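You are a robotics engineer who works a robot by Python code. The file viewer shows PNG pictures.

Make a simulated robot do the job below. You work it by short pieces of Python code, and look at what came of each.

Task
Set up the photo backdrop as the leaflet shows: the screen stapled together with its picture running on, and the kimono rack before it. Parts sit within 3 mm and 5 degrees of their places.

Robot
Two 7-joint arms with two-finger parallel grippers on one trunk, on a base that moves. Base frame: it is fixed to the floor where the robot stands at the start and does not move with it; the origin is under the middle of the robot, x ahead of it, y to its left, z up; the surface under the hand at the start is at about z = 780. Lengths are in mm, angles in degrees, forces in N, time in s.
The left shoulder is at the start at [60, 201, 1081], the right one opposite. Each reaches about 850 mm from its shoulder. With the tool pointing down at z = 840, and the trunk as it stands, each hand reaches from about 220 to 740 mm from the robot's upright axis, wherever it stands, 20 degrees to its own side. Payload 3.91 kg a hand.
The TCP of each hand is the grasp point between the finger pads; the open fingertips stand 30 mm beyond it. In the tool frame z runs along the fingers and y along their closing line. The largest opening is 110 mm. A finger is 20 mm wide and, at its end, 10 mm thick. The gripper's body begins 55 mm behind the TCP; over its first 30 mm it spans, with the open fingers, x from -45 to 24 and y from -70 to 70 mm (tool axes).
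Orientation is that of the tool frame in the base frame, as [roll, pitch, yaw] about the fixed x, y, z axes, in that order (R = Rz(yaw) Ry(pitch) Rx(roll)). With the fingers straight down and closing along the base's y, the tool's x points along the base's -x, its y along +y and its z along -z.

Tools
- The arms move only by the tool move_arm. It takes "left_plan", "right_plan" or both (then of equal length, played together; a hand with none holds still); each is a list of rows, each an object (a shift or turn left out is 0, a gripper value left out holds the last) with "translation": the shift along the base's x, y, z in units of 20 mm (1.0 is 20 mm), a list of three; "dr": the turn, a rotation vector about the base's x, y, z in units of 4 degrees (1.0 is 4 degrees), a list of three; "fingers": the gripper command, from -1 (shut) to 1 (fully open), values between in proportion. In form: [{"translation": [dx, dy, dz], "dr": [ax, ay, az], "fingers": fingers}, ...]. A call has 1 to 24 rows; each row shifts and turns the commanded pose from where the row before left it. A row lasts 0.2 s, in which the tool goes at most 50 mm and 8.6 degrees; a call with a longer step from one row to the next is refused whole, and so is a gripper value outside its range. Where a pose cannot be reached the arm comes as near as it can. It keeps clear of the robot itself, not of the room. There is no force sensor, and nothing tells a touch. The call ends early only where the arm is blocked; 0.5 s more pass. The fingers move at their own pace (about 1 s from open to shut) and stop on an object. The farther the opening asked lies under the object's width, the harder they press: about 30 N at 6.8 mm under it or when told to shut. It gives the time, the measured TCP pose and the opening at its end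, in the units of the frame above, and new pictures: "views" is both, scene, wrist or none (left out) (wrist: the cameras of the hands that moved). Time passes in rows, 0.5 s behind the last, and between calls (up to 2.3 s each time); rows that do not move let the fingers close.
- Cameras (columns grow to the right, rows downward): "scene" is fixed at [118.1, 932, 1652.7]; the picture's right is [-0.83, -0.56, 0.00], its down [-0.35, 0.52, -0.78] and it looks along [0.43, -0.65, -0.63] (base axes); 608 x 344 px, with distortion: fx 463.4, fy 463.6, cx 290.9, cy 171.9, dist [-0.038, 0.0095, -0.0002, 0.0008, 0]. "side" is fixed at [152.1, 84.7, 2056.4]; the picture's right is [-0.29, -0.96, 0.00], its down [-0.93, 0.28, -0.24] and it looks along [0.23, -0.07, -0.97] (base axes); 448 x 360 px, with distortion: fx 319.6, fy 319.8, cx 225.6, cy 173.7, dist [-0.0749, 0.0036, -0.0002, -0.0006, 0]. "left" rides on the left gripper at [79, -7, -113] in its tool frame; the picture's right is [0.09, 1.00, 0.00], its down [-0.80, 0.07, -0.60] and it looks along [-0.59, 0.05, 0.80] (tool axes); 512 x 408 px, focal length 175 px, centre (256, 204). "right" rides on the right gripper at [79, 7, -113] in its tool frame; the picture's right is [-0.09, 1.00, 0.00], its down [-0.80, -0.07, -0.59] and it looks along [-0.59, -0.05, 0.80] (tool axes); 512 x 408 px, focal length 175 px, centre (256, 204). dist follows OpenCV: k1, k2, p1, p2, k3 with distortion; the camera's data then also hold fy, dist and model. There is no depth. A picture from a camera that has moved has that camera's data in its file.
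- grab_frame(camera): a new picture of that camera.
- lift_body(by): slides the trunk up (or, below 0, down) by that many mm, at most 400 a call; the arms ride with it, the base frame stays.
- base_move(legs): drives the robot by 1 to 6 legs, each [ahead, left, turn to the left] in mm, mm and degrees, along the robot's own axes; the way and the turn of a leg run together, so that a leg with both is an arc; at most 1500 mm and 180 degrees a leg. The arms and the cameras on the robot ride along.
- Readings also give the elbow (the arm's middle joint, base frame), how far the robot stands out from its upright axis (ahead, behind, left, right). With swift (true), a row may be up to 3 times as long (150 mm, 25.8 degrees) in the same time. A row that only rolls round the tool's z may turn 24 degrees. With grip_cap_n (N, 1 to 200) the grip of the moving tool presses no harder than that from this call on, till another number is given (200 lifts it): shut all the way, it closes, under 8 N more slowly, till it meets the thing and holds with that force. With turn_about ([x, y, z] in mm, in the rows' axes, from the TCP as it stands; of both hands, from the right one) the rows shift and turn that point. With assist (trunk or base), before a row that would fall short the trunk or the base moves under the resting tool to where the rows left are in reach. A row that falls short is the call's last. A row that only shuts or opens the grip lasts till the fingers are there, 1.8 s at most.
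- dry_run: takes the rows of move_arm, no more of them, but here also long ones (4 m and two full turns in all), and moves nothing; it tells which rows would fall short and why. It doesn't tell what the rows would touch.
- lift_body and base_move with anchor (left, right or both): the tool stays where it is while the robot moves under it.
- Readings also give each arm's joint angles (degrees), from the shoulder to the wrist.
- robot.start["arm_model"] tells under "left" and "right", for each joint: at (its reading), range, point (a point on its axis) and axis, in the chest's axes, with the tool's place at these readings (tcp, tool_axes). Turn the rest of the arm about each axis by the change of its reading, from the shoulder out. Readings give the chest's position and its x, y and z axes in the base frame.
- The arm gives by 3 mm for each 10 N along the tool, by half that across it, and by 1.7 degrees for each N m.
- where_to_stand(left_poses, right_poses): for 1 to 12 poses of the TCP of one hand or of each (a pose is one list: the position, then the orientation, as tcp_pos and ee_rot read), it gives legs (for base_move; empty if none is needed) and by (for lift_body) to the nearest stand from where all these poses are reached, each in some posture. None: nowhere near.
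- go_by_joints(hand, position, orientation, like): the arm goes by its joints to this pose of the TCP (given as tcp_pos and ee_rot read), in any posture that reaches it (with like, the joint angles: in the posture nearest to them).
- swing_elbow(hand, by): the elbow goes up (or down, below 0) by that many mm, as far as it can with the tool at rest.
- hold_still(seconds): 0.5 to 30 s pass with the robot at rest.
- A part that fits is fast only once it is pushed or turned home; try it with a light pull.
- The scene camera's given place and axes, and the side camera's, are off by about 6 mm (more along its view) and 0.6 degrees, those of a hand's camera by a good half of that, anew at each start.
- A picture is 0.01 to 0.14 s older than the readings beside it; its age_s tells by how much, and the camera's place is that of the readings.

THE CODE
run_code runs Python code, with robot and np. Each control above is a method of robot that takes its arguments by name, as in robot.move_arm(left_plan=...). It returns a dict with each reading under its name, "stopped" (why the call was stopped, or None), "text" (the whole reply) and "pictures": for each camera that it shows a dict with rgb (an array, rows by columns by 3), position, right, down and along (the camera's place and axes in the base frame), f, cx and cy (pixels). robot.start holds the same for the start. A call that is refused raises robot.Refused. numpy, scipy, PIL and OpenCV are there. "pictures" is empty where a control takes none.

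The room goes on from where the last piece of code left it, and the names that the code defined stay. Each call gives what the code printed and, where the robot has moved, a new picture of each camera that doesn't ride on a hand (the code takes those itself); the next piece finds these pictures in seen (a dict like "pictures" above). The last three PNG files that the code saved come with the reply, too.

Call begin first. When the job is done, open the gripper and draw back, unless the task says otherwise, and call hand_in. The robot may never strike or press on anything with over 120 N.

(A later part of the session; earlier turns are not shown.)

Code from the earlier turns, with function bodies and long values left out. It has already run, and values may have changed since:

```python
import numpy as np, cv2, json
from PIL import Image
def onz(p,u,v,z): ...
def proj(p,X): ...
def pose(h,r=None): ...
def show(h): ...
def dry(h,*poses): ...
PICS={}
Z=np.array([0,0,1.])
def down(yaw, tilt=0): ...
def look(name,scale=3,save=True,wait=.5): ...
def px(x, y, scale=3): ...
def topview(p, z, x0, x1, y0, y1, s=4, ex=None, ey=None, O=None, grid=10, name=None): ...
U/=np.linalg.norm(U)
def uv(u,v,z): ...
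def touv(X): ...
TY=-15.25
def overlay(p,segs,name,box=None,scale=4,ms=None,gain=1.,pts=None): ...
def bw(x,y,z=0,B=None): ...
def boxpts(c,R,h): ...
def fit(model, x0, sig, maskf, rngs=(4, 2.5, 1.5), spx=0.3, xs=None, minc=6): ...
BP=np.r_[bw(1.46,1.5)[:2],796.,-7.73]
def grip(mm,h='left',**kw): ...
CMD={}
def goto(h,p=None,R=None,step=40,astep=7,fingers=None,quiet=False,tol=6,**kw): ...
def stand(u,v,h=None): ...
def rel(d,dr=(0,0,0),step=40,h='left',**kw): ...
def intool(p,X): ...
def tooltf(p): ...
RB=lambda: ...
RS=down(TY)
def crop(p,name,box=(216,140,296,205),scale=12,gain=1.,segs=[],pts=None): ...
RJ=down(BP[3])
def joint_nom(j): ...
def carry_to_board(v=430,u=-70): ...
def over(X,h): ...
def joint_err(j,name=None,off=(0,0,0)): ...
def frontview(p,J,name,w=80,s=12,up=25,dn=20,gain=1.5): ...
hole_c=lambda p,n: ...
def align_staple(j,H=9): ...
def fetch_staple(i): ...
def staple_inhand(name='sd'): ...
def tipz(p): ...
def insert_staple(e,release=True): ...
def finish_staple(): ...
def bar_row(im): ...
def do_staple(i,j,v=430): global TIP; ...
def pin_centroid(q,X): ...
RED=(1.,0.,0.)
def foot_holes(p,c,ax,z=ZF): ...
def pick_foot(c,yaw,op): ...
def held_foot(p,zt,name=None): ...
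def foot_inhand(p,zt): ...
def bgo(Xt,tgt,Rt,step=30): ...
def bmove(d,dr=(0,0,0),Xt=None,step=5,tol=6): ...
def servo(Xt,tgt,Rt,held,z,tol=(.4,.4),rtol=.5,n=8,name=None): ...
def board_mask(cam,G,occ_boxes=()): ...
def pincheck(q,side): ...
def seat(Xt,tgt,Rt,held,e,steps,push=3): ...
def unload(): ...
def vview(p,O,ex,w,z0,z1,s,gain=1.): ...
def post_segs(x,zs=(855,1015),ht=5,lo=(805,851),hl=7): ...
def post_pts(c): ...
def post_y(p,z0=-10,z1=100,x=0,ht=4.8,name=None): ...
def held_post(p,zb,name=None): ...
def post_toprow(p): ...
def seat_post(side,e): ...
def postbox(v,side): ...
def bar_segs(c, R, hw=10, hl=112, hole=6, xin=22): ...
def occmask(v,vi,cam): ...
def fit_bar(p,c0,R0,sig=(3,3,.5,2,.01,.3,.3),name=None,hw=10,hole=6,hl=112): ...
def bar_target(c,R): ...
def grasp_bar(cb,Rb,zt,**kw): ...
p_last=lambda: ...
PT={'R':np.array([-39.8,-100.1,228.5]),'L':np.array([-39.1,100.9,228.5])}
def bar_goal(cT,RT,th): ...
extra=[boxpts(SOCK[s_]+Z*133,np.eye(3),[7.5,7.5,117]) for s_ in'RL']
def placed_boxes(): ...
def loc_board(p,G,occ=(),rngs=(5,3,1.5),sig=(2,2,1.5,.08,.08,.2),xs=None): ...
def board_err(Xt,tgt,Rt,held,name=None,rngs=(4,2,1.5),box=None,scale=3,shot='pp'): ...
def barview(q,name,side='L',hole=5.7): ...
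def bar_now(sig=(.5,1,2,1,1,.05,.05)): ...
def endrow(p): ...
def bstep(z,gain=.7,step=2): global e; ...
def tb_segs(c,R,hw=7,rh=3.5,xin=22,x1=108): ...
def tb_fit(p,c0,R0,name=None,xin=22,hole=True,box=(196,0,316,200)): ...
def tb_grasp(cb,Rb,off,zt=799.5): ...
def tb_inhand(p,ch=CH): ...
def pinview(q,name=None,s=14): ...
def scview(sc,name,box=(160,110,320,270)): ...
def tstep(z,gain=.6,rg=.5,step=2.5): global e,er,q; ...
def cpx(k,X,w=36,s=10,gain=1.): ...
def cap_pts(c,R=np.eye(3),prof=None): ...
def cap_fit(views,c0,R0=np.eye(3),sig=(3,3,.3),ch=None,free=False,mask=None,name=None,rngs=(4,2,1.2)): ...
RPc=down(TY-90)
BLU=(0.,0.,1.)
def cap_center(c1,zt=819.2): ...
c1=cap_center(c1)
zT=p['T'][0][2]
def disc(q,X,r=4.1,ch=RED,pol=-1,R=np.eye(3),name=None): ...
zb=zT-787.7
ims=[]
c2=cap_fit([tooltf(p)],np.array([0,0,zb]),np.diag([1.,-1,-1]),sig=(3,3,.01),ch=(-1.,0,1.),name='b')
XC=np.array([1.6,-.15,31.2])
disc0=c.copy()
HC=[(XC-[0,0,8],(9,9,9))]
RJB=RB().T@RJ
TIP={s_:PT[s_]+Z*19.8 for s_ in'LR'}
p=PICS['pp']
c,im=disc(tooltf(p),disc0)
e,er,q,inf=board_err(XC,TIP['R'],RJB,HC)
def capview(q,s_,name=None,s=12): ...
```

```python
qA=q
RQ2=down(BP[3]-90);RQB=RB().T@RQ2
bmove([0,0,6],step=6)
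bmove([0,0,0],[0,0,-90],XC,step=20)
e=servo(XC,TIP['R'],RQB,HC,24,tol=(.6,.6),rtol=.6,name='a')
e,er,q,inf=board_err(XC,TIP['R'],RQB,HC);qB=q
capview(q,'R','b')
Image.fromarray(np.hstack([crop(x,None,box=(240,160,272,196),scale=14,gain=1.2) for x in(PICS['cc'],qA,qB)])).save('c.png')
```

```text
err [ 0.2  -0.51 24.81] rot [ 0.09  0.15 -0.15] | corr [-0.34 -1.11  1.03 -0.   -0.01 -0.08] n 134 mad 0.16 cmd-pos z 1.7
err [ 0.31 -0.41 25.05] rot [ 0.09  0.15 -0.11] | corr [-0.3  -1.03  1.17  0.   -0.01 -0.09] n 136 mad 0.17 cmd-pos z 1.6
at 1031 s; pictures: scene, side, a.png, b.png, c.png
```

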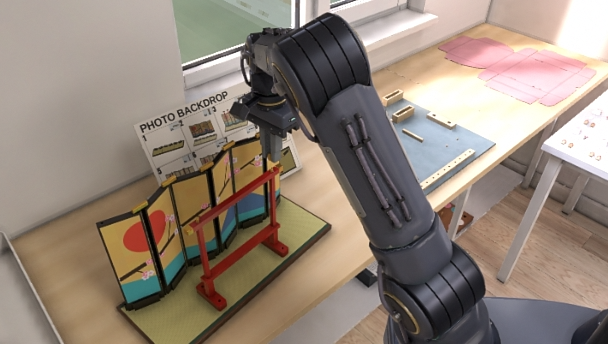

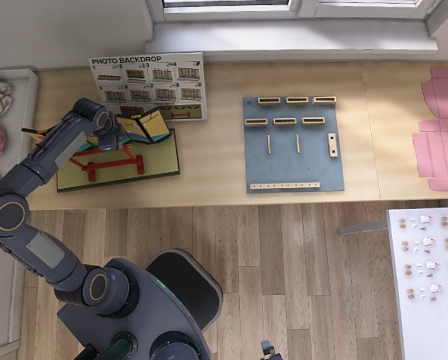

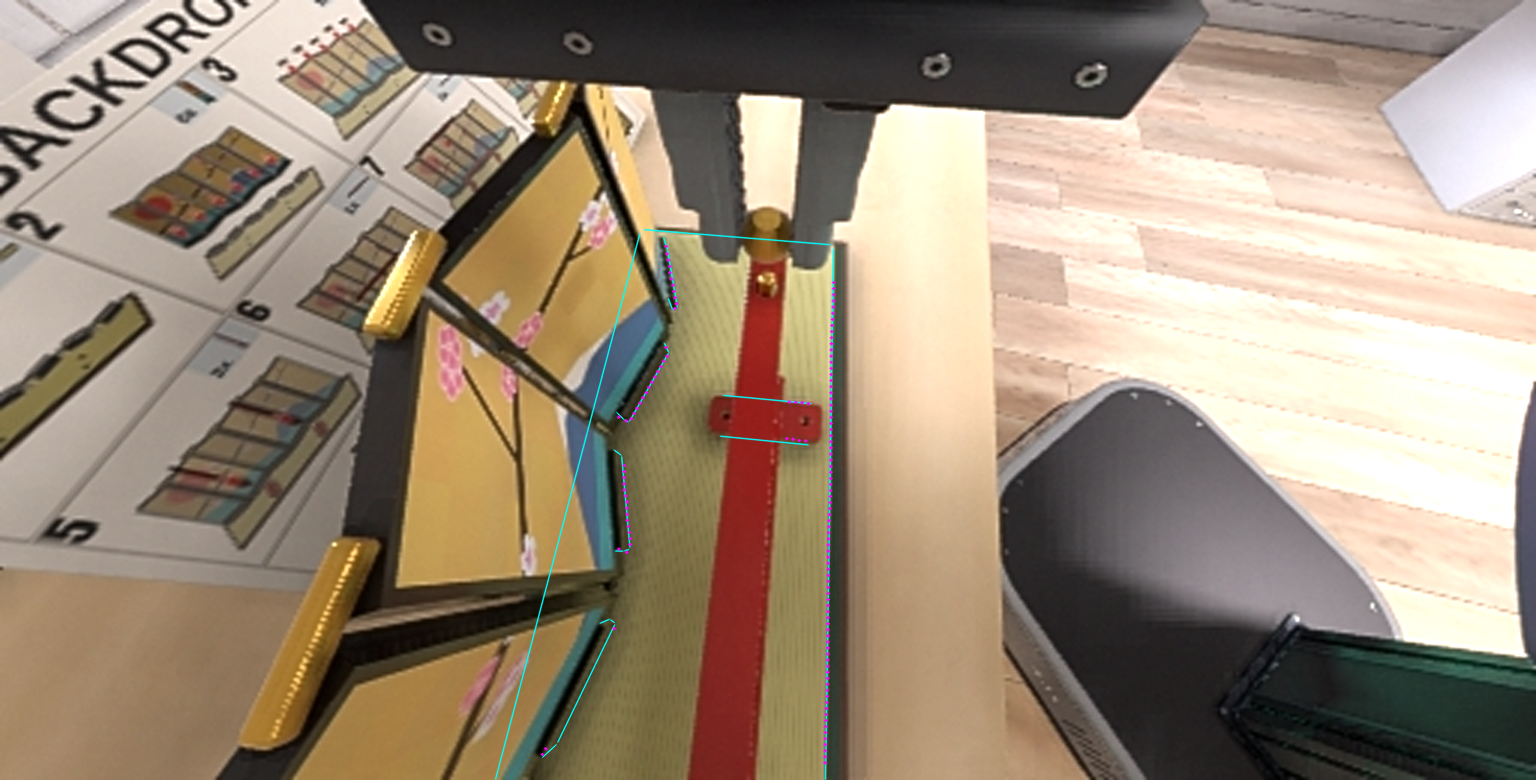

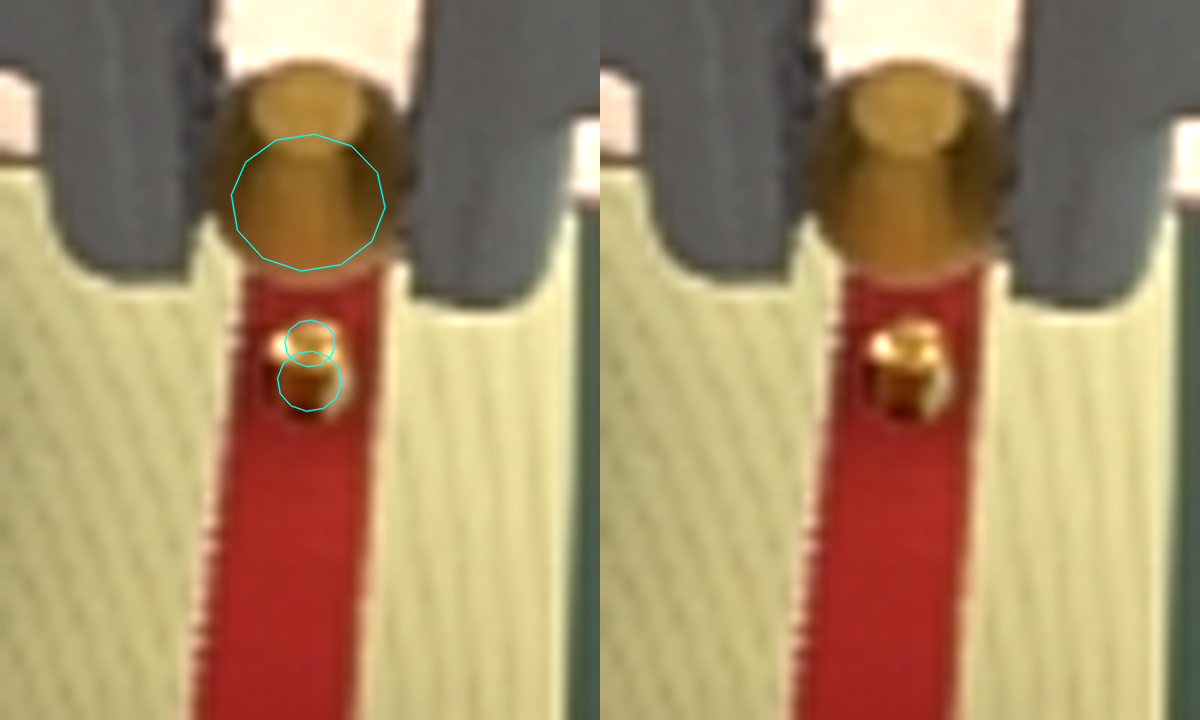

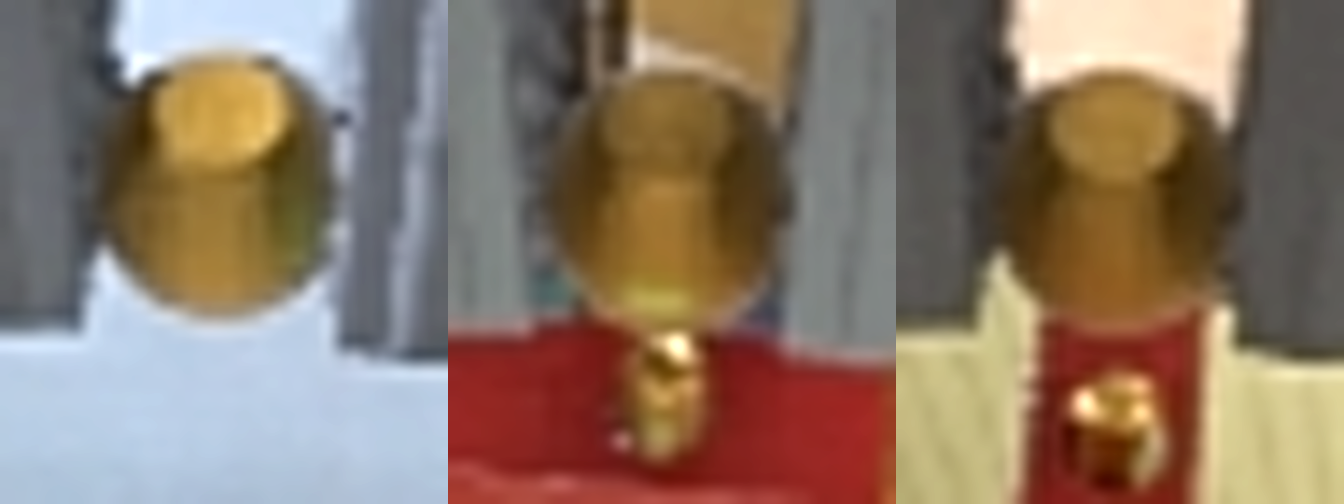

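```python
XC=np.array([1.6,-.1,32.7]);HC=[(XC-[0,0,8],(9,9,9))]
def cstep(z,s_,Rt,gain=.6,step=2.5):
    global e,er,q
    bmove([-gain*e[0],-gain*e[1],z-e[2]],step=step,tol=9)
    e,er,q,inf=board_err(XC,TIP[s_],Rt,HC);ims.append(crop(q,None,box=(240,156,272,196),scale=8,gain=1.3))
    return np.hypot(*e[:2])
e,er,q,inf=board_err(XC,TIP['R'],RQB,HC);ims=[]
cstep(6,'R',RQB,step=5)
for i in range(5):
    if cstep(2,'R',RQB)<.45: break
else: raise RuntimeError('not centred')
for z in(-1.5,-5):
    cstep(z,'R',RQB,gain=.3,step=2)
    if e[2]>z+1.6: print('caught?');break
Image.fromarray(np.hstack(ims[-5:])).save('b.png')
```

```text
err [ 0.37 -0.46 23.44] rot [ 0.09  0.15 -0.1 ] | corr [-0.29 -1.08  1.07  0.   -0.01 -0.08] n 137 mad 0.17 cmd-pos z 1.6
err [1.05 0.86 6.57] rot [ 0.09  0.18 -0.18] | corr [ 0.07 -1.39  1.06  0.02 -0.01 -0.15] n 150 mad 0.14 cmd-pos z 1.1
err [0.77 0.64 2.47] rot [ 0.06  0.22 -0.19] | corr [-0.12 -0.4   1.35  0.03 -0.01 -0.1 ] n 156 mad 0.13 cmd-pos z 0.9
err [-0.85 -1.01  1.65] rot [ 0.15  0.08 -0.18] | corr [-0.23 -0.69  1.71  0.03 -0.01 -0.21] n 157 mad 0.15 cmd-pos z 1.6
err [0.68 0.37 1.79] rot [ 0.09  0.19 -0.16] | corr [ 0.05 -0.57  1.61  0.02 -0.01 -0.15] n 153 mad 0.15 cmd-pos z 1.7
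err [0.66 0.35 1.75] rot [ 0.09  0.19 -0.16] | corr [ 0.02 -0.58  1.46  0.02 -0.01 -0.15] n 151 mad 0.16 cmd-pos z 1.8
err [-0.65  0.79  2.91] rot [ 0.06  0.08 -0.17] | corr [ 0.02 -0.59  1.41  0.03 -0.01 -0.1 ] n 157 mad 0.15 cmd-pos z 0.8
Traceback (most recent call last):
  File "code128", line 11, in <module>
    else: raise RuntimeError('not centred')
          ^^^^^^^^^^^^^^^^^^^^^^^^^^^^^^^^^
RuntimeError: not centred
at 1039 s; pictures: scene, side
```

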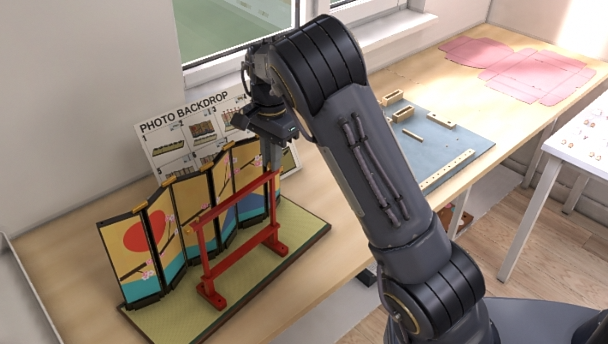

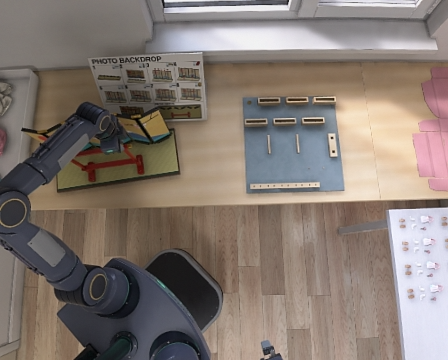

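```python
ims=[]
for i in range(8):
    if cstep(2 if abs(e[2]-2)>1.2 else e[2],'R',RQB,gain=.35)<.55: break
else: raise RuntimeError('not centred')
for z in(-1.5,-5):
    cstep(z,'R',RQB,gain=.2,step=2)
    if e[2]>z+1.6: print('caught?');break
Image.fromarray(np.hstack(ims[-5:])).save('b.png')
```

```text
err [-0.31  0.94  2.02] rot [ 0.04  0.11 -0.2 ] | corr [ 0.23  0.11  1.11  0.03 -0.01 -0.1 ] n 159 mad 0.13 cmd-pos z 1.4
err [-0.27  0.95  2.17] rot [ 0.04  0.1  -0.2 ] | corr [ 0.26  0.13  1.27  0.03 -0.01 -0.11] n 158 mad 0.12 cmd-pos z 1.4
err [-0.94  0.27  2.39] rot [ 0.09  0.07 -0.17] | corr [ 0.28 -0.42  0.67  0.04 -0.01 -0.13] n 154 mad 0.14 cmd-pos z 0.6
err [ 0.27 -0.23  2.4 ] rot [ 0.05  0.14 -0.21] | corr [-0.25 -0.07  1.22  0.03 -0.   -0.15] n 155 mad 0.12 cmd-pos z 1.1
err [ 0.33 -0.88 -1.92] rot [ 0.08  0.16 -0.15] | corr [ 0.37 -0.94  1.81  0.04 -0.01 -0.18] n 154 mad 0.16 cmd-pos z 2.1
err [-0.1   0.04 -4.61] rot [ 0.07  0.09 -0.13] | corr [-0.45  0.04  1.2   0.05 -0.   -0.07] n 160 mad 0.16 cmd-pos z 1.1
at 1045 s; pictures: scene, side, b.png
```

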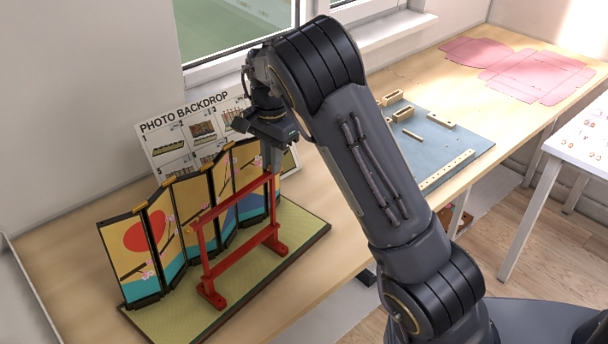

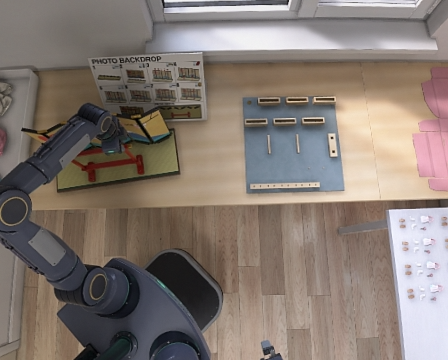

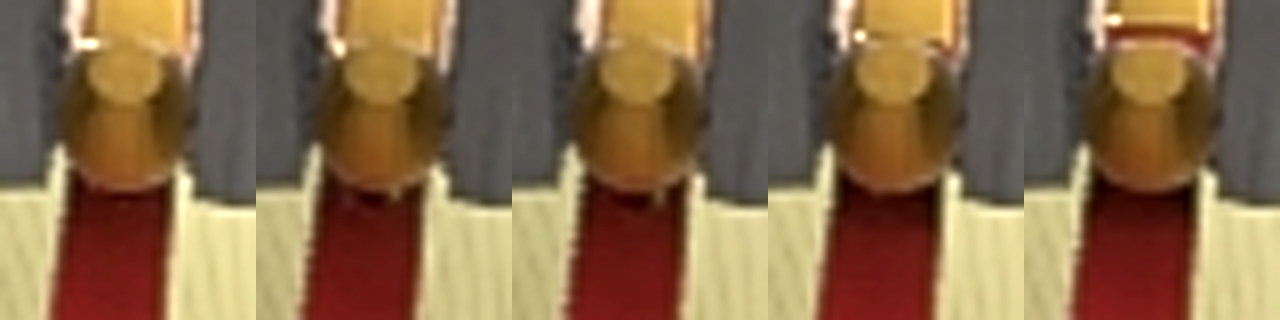

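```python
ims=[]
cstep(-7.5,'R',RQB,gain=.1,step=2)
cstep(-10.5,'R',RQB,gain=0,step=2)
Image.fromarray(np.hstack(ims[-5:])).save('b.png')
```

```text
err [-0.55 -0.94 -7.07] rot [ 0.16  0.16 -0.2 ] | corr [ 0.   -1.26  0.94  0.02 -0.   -0.08] n 159 mad 0.13 cmd-pos z 0.5
err [-0.27 -0.63 -7.44] rot [ 0.13 -0.06 -0.2 ] | corr [-0.91 -0.98  0.9   0.03 -0.   -0.15] n 160 mad 0.11 cmd-pos z -2.6
at 1048 s; pictures: scene, side, b.png
```

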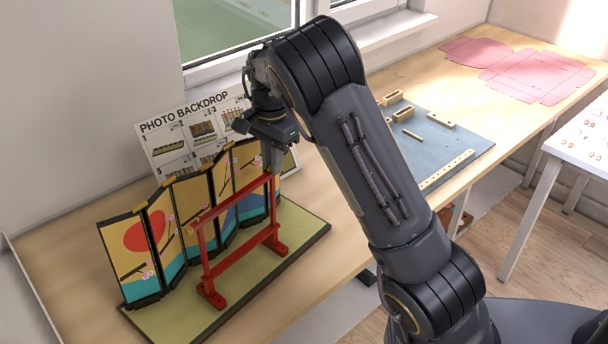

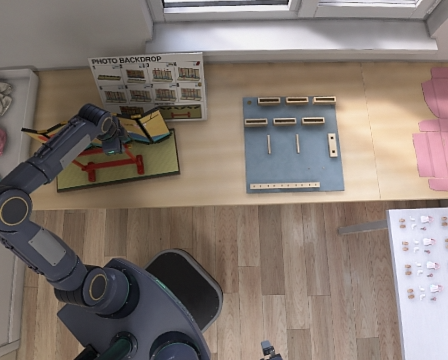

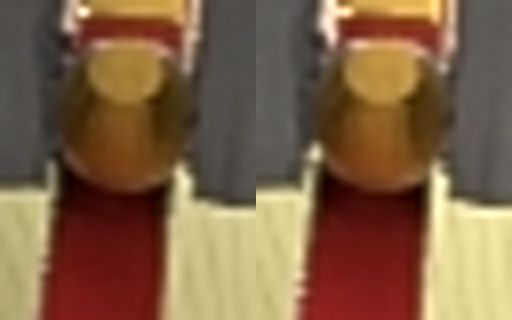

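```python
ims=[crop(q,None,box=(240,156,272,196),scale=8,gain=1.3)]
bmove([0,0,3.2],step=2,tol=9);e,er,q,inf=board_err(XC,TIP['R'],RQB,HC)
cstep(-4,'R',RQB,gain=.2,step=2)
cstep(-7.5,'R',RQB,gain=.2,step=2)
cstep(-11.5,'R',RQB,gain=0,step=2)
Image.fromarray(np.hstack(ims[-5:])).save('b.png')
```

```text
err [-0.45 -0.29 -7.18] rot [ 0.14  0.02 -0.12] | corr [-0.93 -1.    1.13  0.04 -0.   -0.07] n 158 mad 0.15 cmd-pos z 0.5
err [-0.77 -0.49 -5.16] rot [ 0.08  0.1  -0.22] | corr [ 0.05 -1.3   1.58  0.02 -0.01 -0.19] n 154 mad 0.11 cmd-pos z 2.1
err [-0.02 -0.22 -6.88] rot [ 0.06  0.15 -0.13] | corr [-0.07 -1.01  1.74  0.04 -0.01 -0.08] n 157 mad 0.15 cmd-pos z 1.7
err [-0.44 -1.41 -7.6 ] rot [ 0.16 -0.09 -0.28] | corr [-0.22 -2.22  0.77  0.02 -0.   -0.1 ] n 160 mad 0.12 cmd-pos z -3.2
at 1053 s; pictures: scene, side, b.png
```

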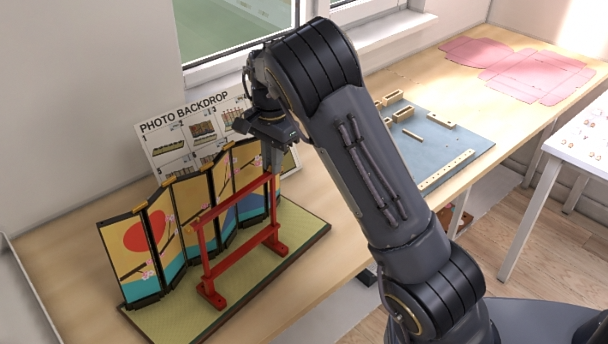

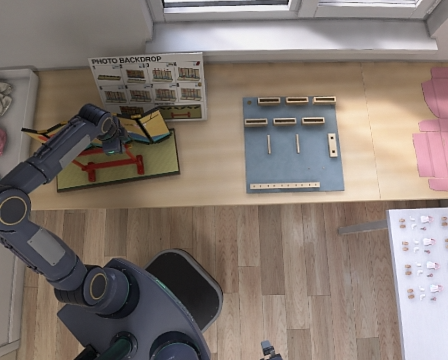

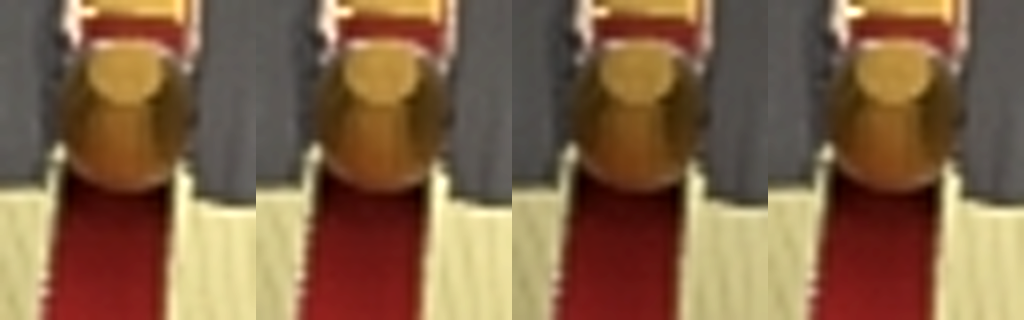

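```python
bmove([.2,.4,3.4],step=2,tol=9);e,er,q,inf=board_err(XC,TIP['R'],RQB,HC)
grip(36);p=look('cr',save=False);ims=[crop(p,None,box=(232,146,282,196),scale=10,gain=1.3)]
bmove([0,0,22],step=6);p=look('cr2',save=False);ims.append(crop(p,None,box=(232,136,282,186),scale=10,gain=1.3))
bmove([0,0,45],step=20)
Image.fromarray(np.hstack(ims)).save('b.png')
extra.append(boxpts(TIP['R'],np.eye(3),[9,9,9]))
```

```text
err [-0.01 -1.08 -7.21] rot [ 0.1   0.08 -0.17] | corr [ 0.73 -1.59  0.92  0.04 -0.01 -0.12] n 153 mad 0.15 cmd-pos z -0.0
gap 35.5
at 1058 s; pictures: scene, side, b.png
```

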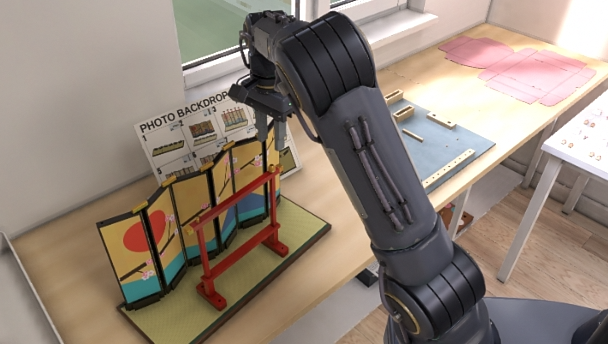

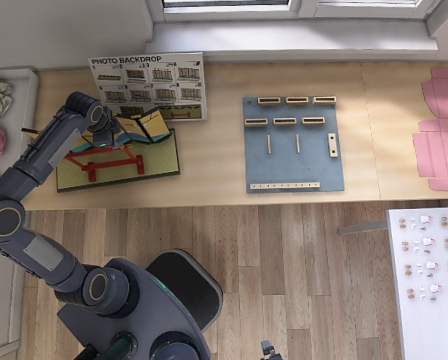

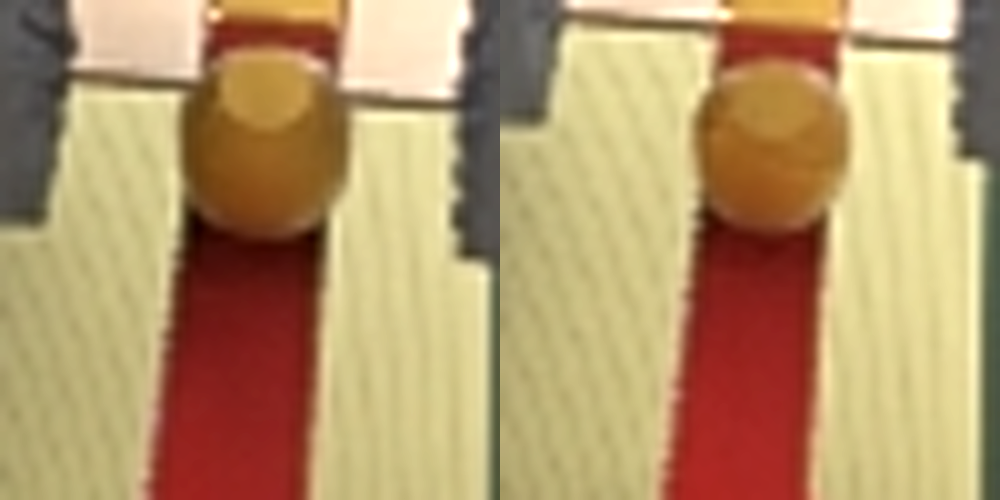

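```python
goto('left',bw(-70,-100,350),RJ,step=30)
stand(-130,-140,-45);stand(5,-140,-45)
show('left');print(touv(pose('left')[0]))
r=dry('left',(uv(720,15,920),RS),(uv(737,13,820),RS))
if 'every row' in r['text']:
    goto('left',uv(730,15,960),RS,step=35);goto('left',uv(737,13,875),RS,step=20)
    p=look('la');topview(p,803.7,690,790,-50,60,s=7,ex=U,name='b')
```

```text
left [ 542.8  325.5 1144.7] [179.9  -0.2 172.3] gap 35.5 J [ 29  10   5  89 -20  74  34] t 1060.9
stand [-120.58 -134.85] -44.9 tcp [ 467.88 -101.23 1146.2 ]
stand [   0.49 -142.9 ] -45.0 tcp [ 592.3  -107.85 1144.9 ]
left [ 543.1 -259.8 1144.9] [179.9  -0.2 172.8] gap 35.5 J [ 29  10   5  89 -20  74  34] t 1066.1
[ 592.3  -107.85 1144.9 ]
every row is in reach
left [ 708.7 -172.9  959.4] [-179.7   -0.1  164.8] gap 35.5 J [ 49  40   0  66 -15  60   2] t 1068.2
left [ 713.5 -180.2  876.4] [-179.7   -0.1  164.8] gap 35.5 J [ 50  49  -1  64 -15  52   2] t 1070.4
at 1071 s; pictures: scene, side, la.png, b.png
```

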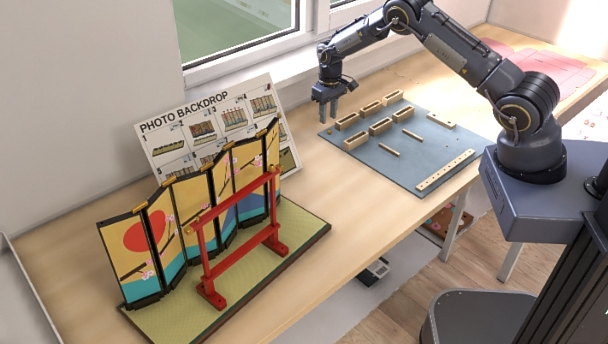

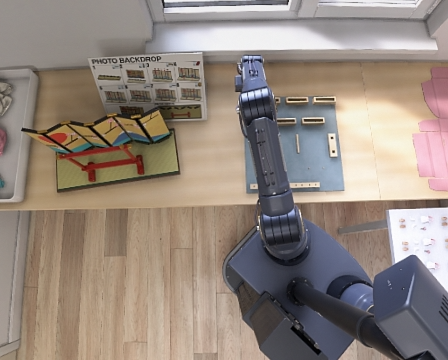

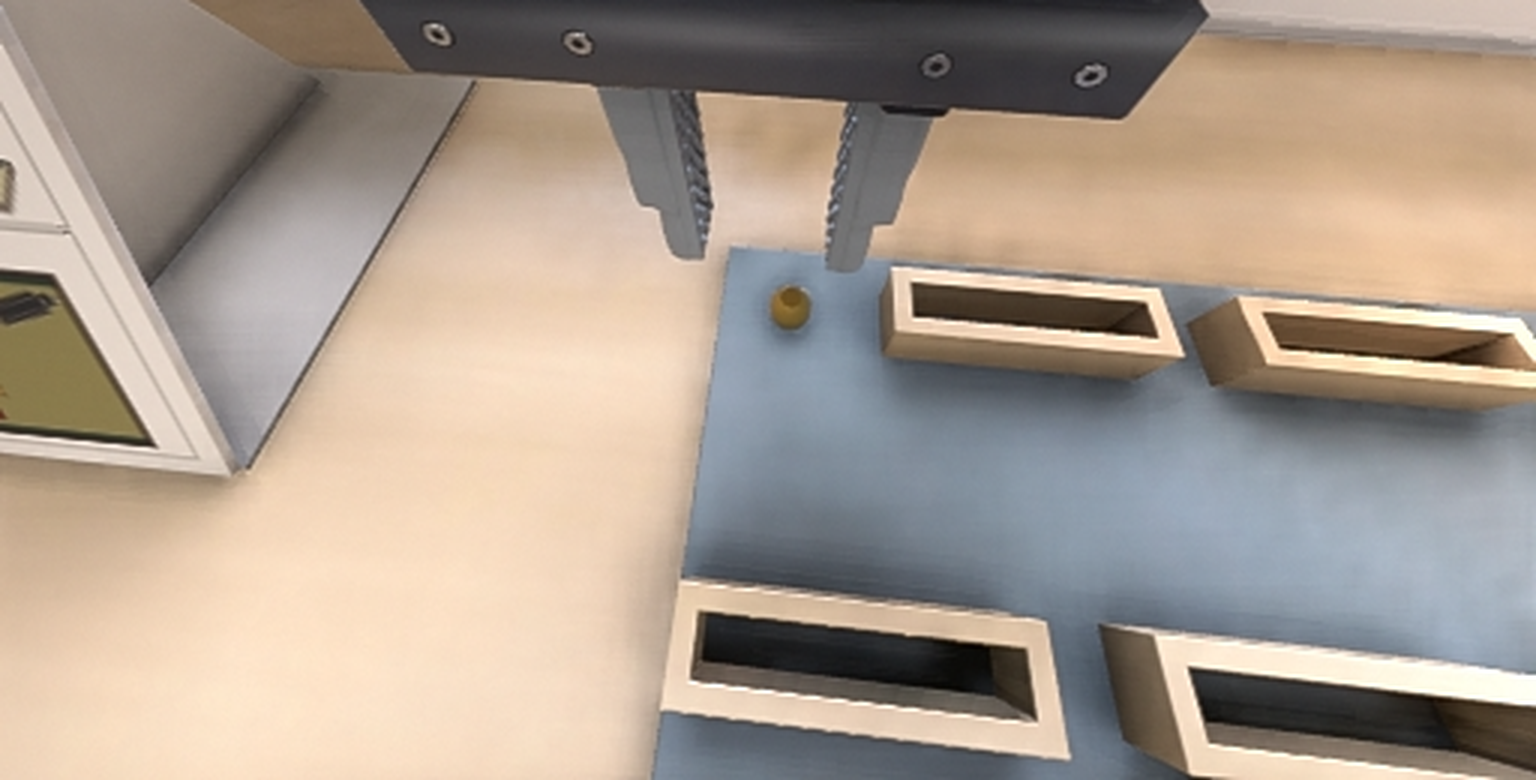

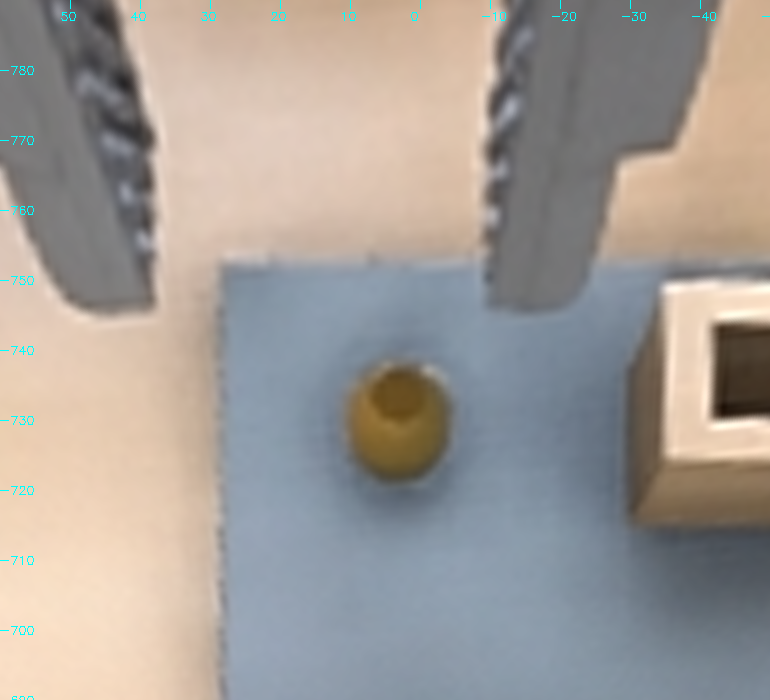

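```python
p=PICS['la']
print('leaflet foot corner',touv(onz(p,*px(235,475),783)),touv(onz(p,*px(248,468),783)),touv(onz(p,*px(470,85),783)))
print('stand top corners',touv(onz(p,*px(892,267),817)),touv(onz(p,*px(895,332),817)),'foot',touv(onz(p,*px(884,357),787.7)))
c1=cap_fit([p],uv(733.5,3.2,787.7),sig=(3,3,.01),ch=BLU);print(touv(c1))
RC2=down(TY-70)
r=dry('left',(np.r_[c1[:2],870],RC2),(np.r_[c1[:2],819],RC2))
```

```text
leaflet foot corner [661.06 186.23 783.  ] [663.42 183.26 783.  ] [847.74 185.99 783.  ]
stand top corners [742.59 -32.26 817.  ] [718.92 -32.08 817.  ] foot [719.64 -33.91 787.7 ]
cap fit [-0.42 -0.21 -0.  ] sd [0.11 0.09 0.01] mad 0.19 26 
[733.15   2.89 787.7 ]
every row is in reach
at 1071 s; pictures: scene, side
```

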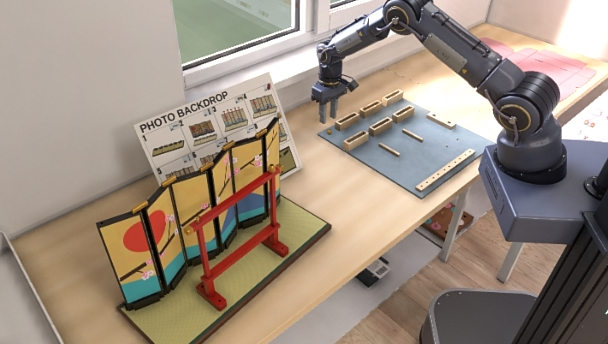

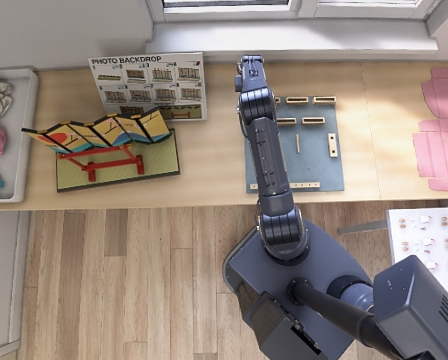

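```python
goto('left',np.r_[c1[:2],870],RC2,step=20)
goto('left',np.r_[c1[:2],848],RC2,step=10)
p=look('la');c1=cap_fit([p],np.r_[c1[:2],787.7],sig=(3,3,.01),ch=BLU);print(touv(c1),touv(p['T'][0]))
d=np.r_[c1[:2],823]-p['T'][0];rel(d,step=6)
p=look('la',save=False);c1=cap_fit([p],np.r_[c1[:2],787.7],sig=(3,3,.01),ch=BLU,name='b');print(touv(c1),touv(p['T'][0]),intool(p,c1),CMD['left'][0][2])
```

```text
left [ 707.5 -190.9  868.2] [-179.7    0.    94.5] gap 35.5 J [ 56  50  14  65 -30  54 -59] t 1073.4
left [ 708.2 -190.5  846.5] [-179.7   -0.1   94.6] gap 35.5 J [ 56  53  13  64 -30  52 -59] t 1074.5
cap fit [-0.2   0.72 -0.  ] sd [0.08 0.09 0.01] mad 0.15 26 
[732.77   3.54 787.7 ] [732.48   1.7  847.51]
cap fit [ 0.71 -0.46 -0.  ] sd [0.1  0.11 0.01] mad 0.37 23 
[733.58   3.28 787.7 ] [732.55   3.19 823.6 ] [-0.28  1.18 35.89] 823.4870997866732
at 1077 s; pictures: scene, side, la.png, b.png
```

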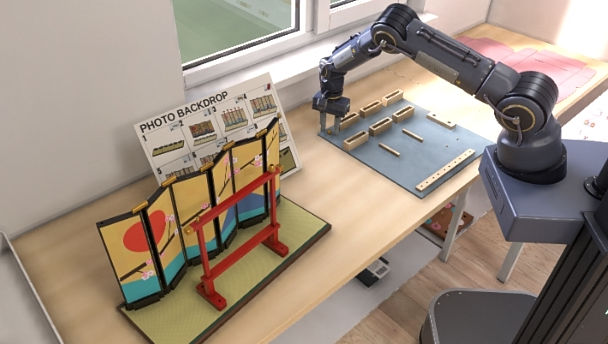

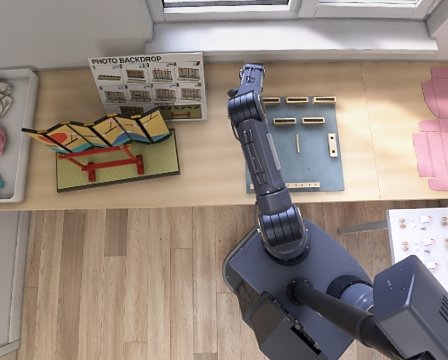

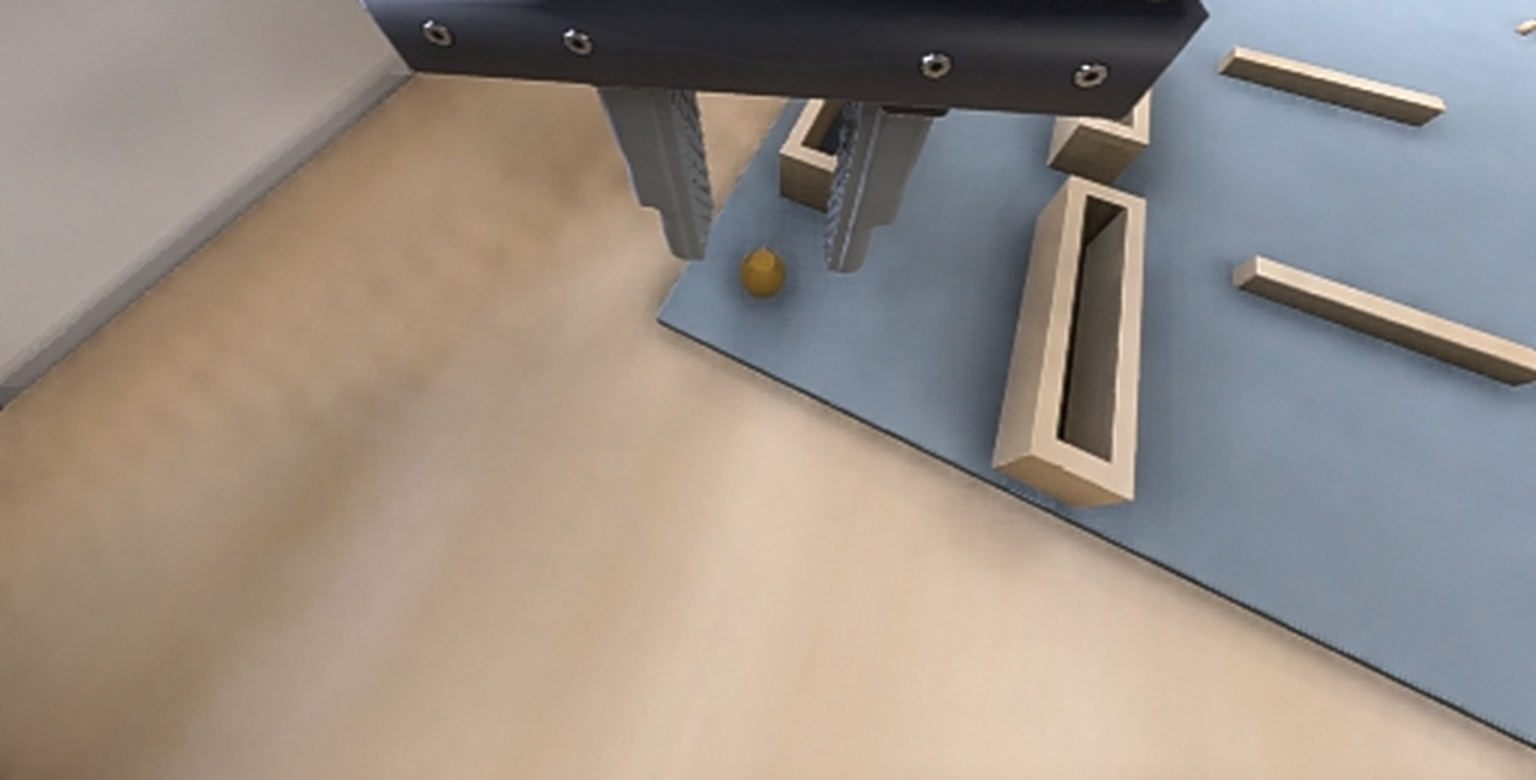

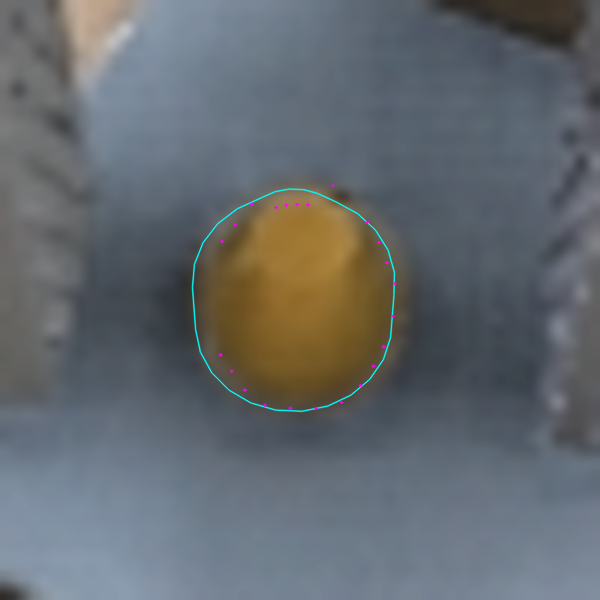

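```python
BR=(-1.,0,1.)
c1=cap_fit([p],np.r_[c1[:2],787.7],sig=(3,3,.01),ch=BR);print(intool(p,c1))
for i in range(5):
    d=np.r_[c1[:2],819.2]-p['T'][0];print('  d',d,CMD['left'][0][2])
    if np.abs(d[:2]).max()<.8 and abs(d[2])<.6: break
    rel(d*[.5,.5,1 if i==0 else .6],step=2.5)
    p=look('la',save=False);c1=cap_fit([p],np.r_[c1[:2],787.7],sig=(3,3,.01),ch=BR)
zs=[p['T'][0][2]]
grip(0)
p=look('cb2',save=False);zs+=[p['T'][0][2]];print(zs,CMD['left'][0][2]);zb=np.mean(zs)-787.7
ims=[]
for k in('la','cb2'):
    c,im=disc(tooltf(PICS[k]),np.array([0,0,zb-16.]));ims.append(im)
    print(cap_fit([tooltf(PICS[k])],np.array([0,0,zb]),np.diag([1.,-1,-1]),sig=(3,3,.01),ch=BR))
rel(Z*10,step=4);rel(Z*35,step=12)
p=look('cc2',save=False);c,im=disc(tooltf(p),np.array([0,0,zb-16.]));ims.append(im)
Image.fromarray(np.hstack(ims)).save('a.png')
c2=cap_fit([tooltf(p)],np.array([0,0,zb]),np.diag([1.,-1,-1]),sig=(3,3,.01),ch=BR,name='b');print(c2)
```

```text
cap fit [-0.56 -0.16 -0.  ] sd [0.09 0.1  0.01] mad 0.41 28 
[-0.39  0.61 35.9 ]
  d [ 0.46 -0.34 -4.4 ] 823.4870997866732
cap fit [ 0.03  0.69 -0.  ] sd [0.09 0.1  0.01] mad 0.43 28 
  d [1.54 0.61 1.07] 819.0895510150505
cap fit [ 0.6  0.4 -0. ] sd [0.09 0.1  0.01] mad 0.44 28 
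  d [-0.32  0.72  0.55] 819.7314080295845
gap 14.5
[np.float64(818.6509703094068), np.float64(819.4789162444454)] 819.7314080295845
disc [ 0.6  -0.2  15.36] dr 0.13 mad 0.05 11
cap fit [ 0.45  0.14 -0.  ] sd [0.1  0.09 0.01] mad 0.39 28 
[ 0.45 -0.14 31.37]
disc [ 0.37  1.04 15.36] dr -0.03 mad 0.21 7
cap fit [ 0.56  0.04 -0.  ] sd [0.1  0.22 0.01] mad 0.33 13 
[ 0.56 -0.04 31.37]
disc [-1.23  0.53 15.36] dr -0.56 mad 0.26 9
cap fit [ 0.54  0.26 -0.  ] sd [0.1  0.22 0.01] mad 0.25 12 
[ 0.54 -0.26 31.37]
at 1083 s; pictures: scene, side, a.png, b.png
```

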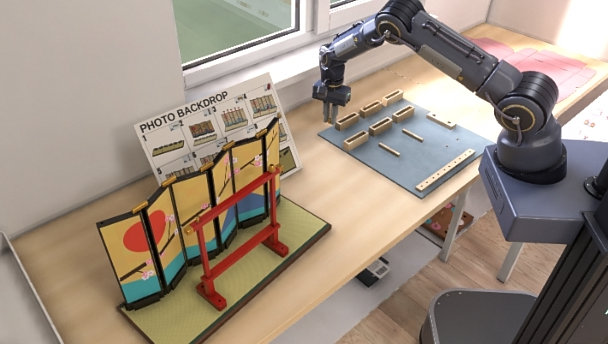

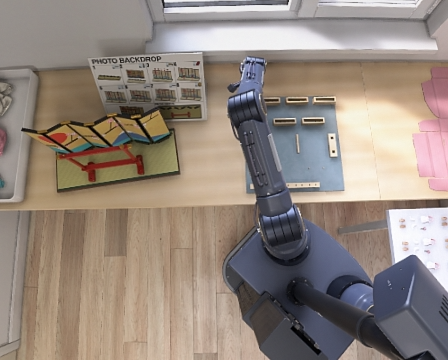

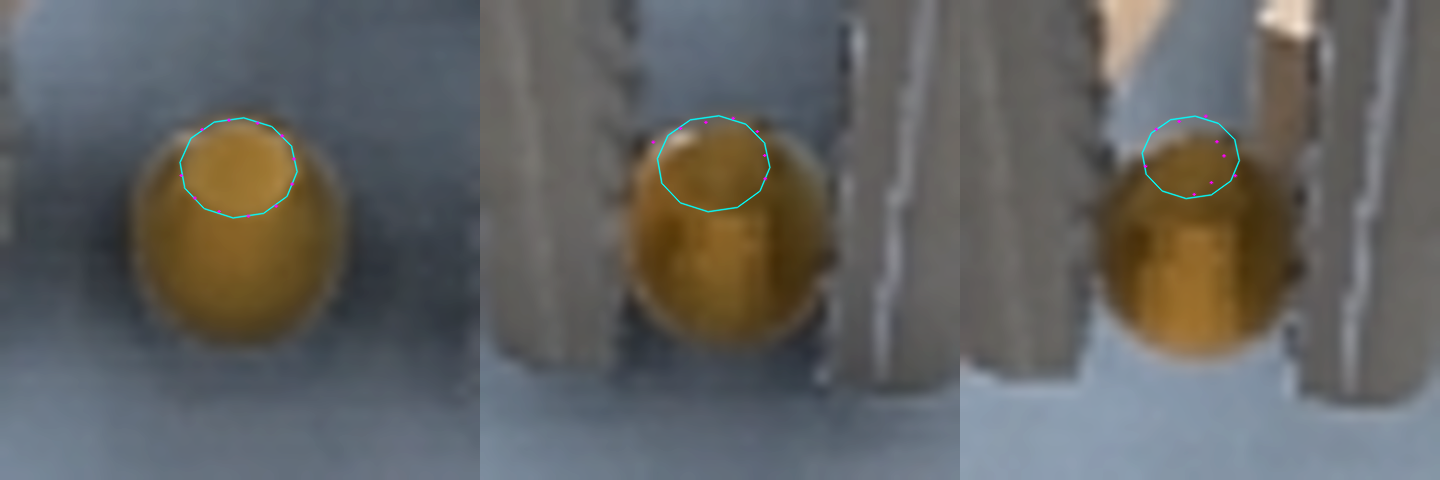

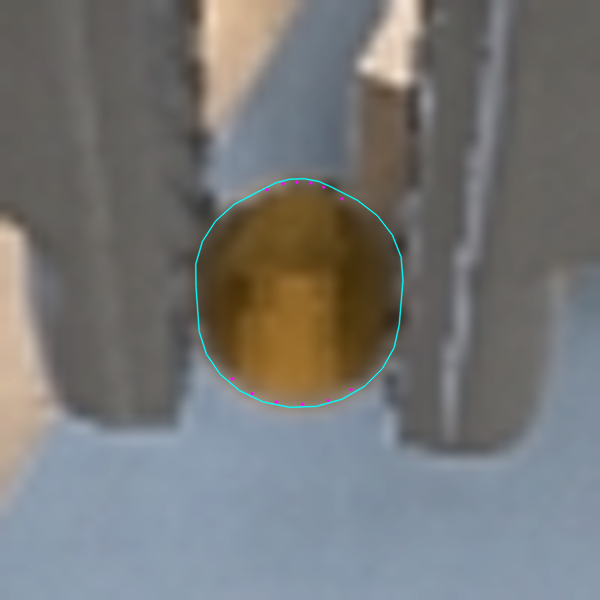

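```python
XC=np.array([.65,-.1,31.4]);HC=[(XC-[0,0,8],(9,9,9))]
goto('left',uv(700,0,960),RC2,step=20,quiet=True)
goto('left',uv(575,-50,1120),RJ,step=25)
stand(-100,-100,-45);stand(-140,430,-45)
bgo(XC,TIP['L']+Z*45,RJB,step=25)
e=servo(XC,TIP['L'],RJB,HC,24,tol=(.9,.9),rtol=.6)
e,er,q,inf=board_err(XC,TIP['L'],RJB,HC,name='a');qA=q
capview(q,'L','b')
```

```text
left [ 541.8 -200.3 1120.4] [-179.8    0.   172.3] gap 14.5 J [ 40   5   7  97 -19  68  25] t 1088.1
stand [ -97.99 -101.75] -44.9 tcp [ 475.09   -7.13 1120.4 ]
stand [-141.03  431.5 ] -45.1 tcp [ 431.8   522.53 1120.3 ]
err [-1.55  1.45 46.58] rot [-0.17 -0.17  0.06] | corr [-1.23  0.31  1.18  0.03 -0.01  0.  ] n 205 mad 0.09 cmd-pos z -0.4
err [ 0.81 -0.22 24.2 ] rot [-0.13 -0.06  0.07] | corr [ 0.74  0.01  0.6   0.01 -0.03  0.08] n 219 mad 0.09 cmd-pos z -1.1
err [ 0.87 -0.24 24.24] rot [-0.13 -0.07  0.07] | corr [ 0.79 -0.02  0.54  0.02 -0.03  0.07] n 220 mad 0.09 cmd-pos z -1.2
at 1097 s; pictures: scene, side, a.png, b.png
```

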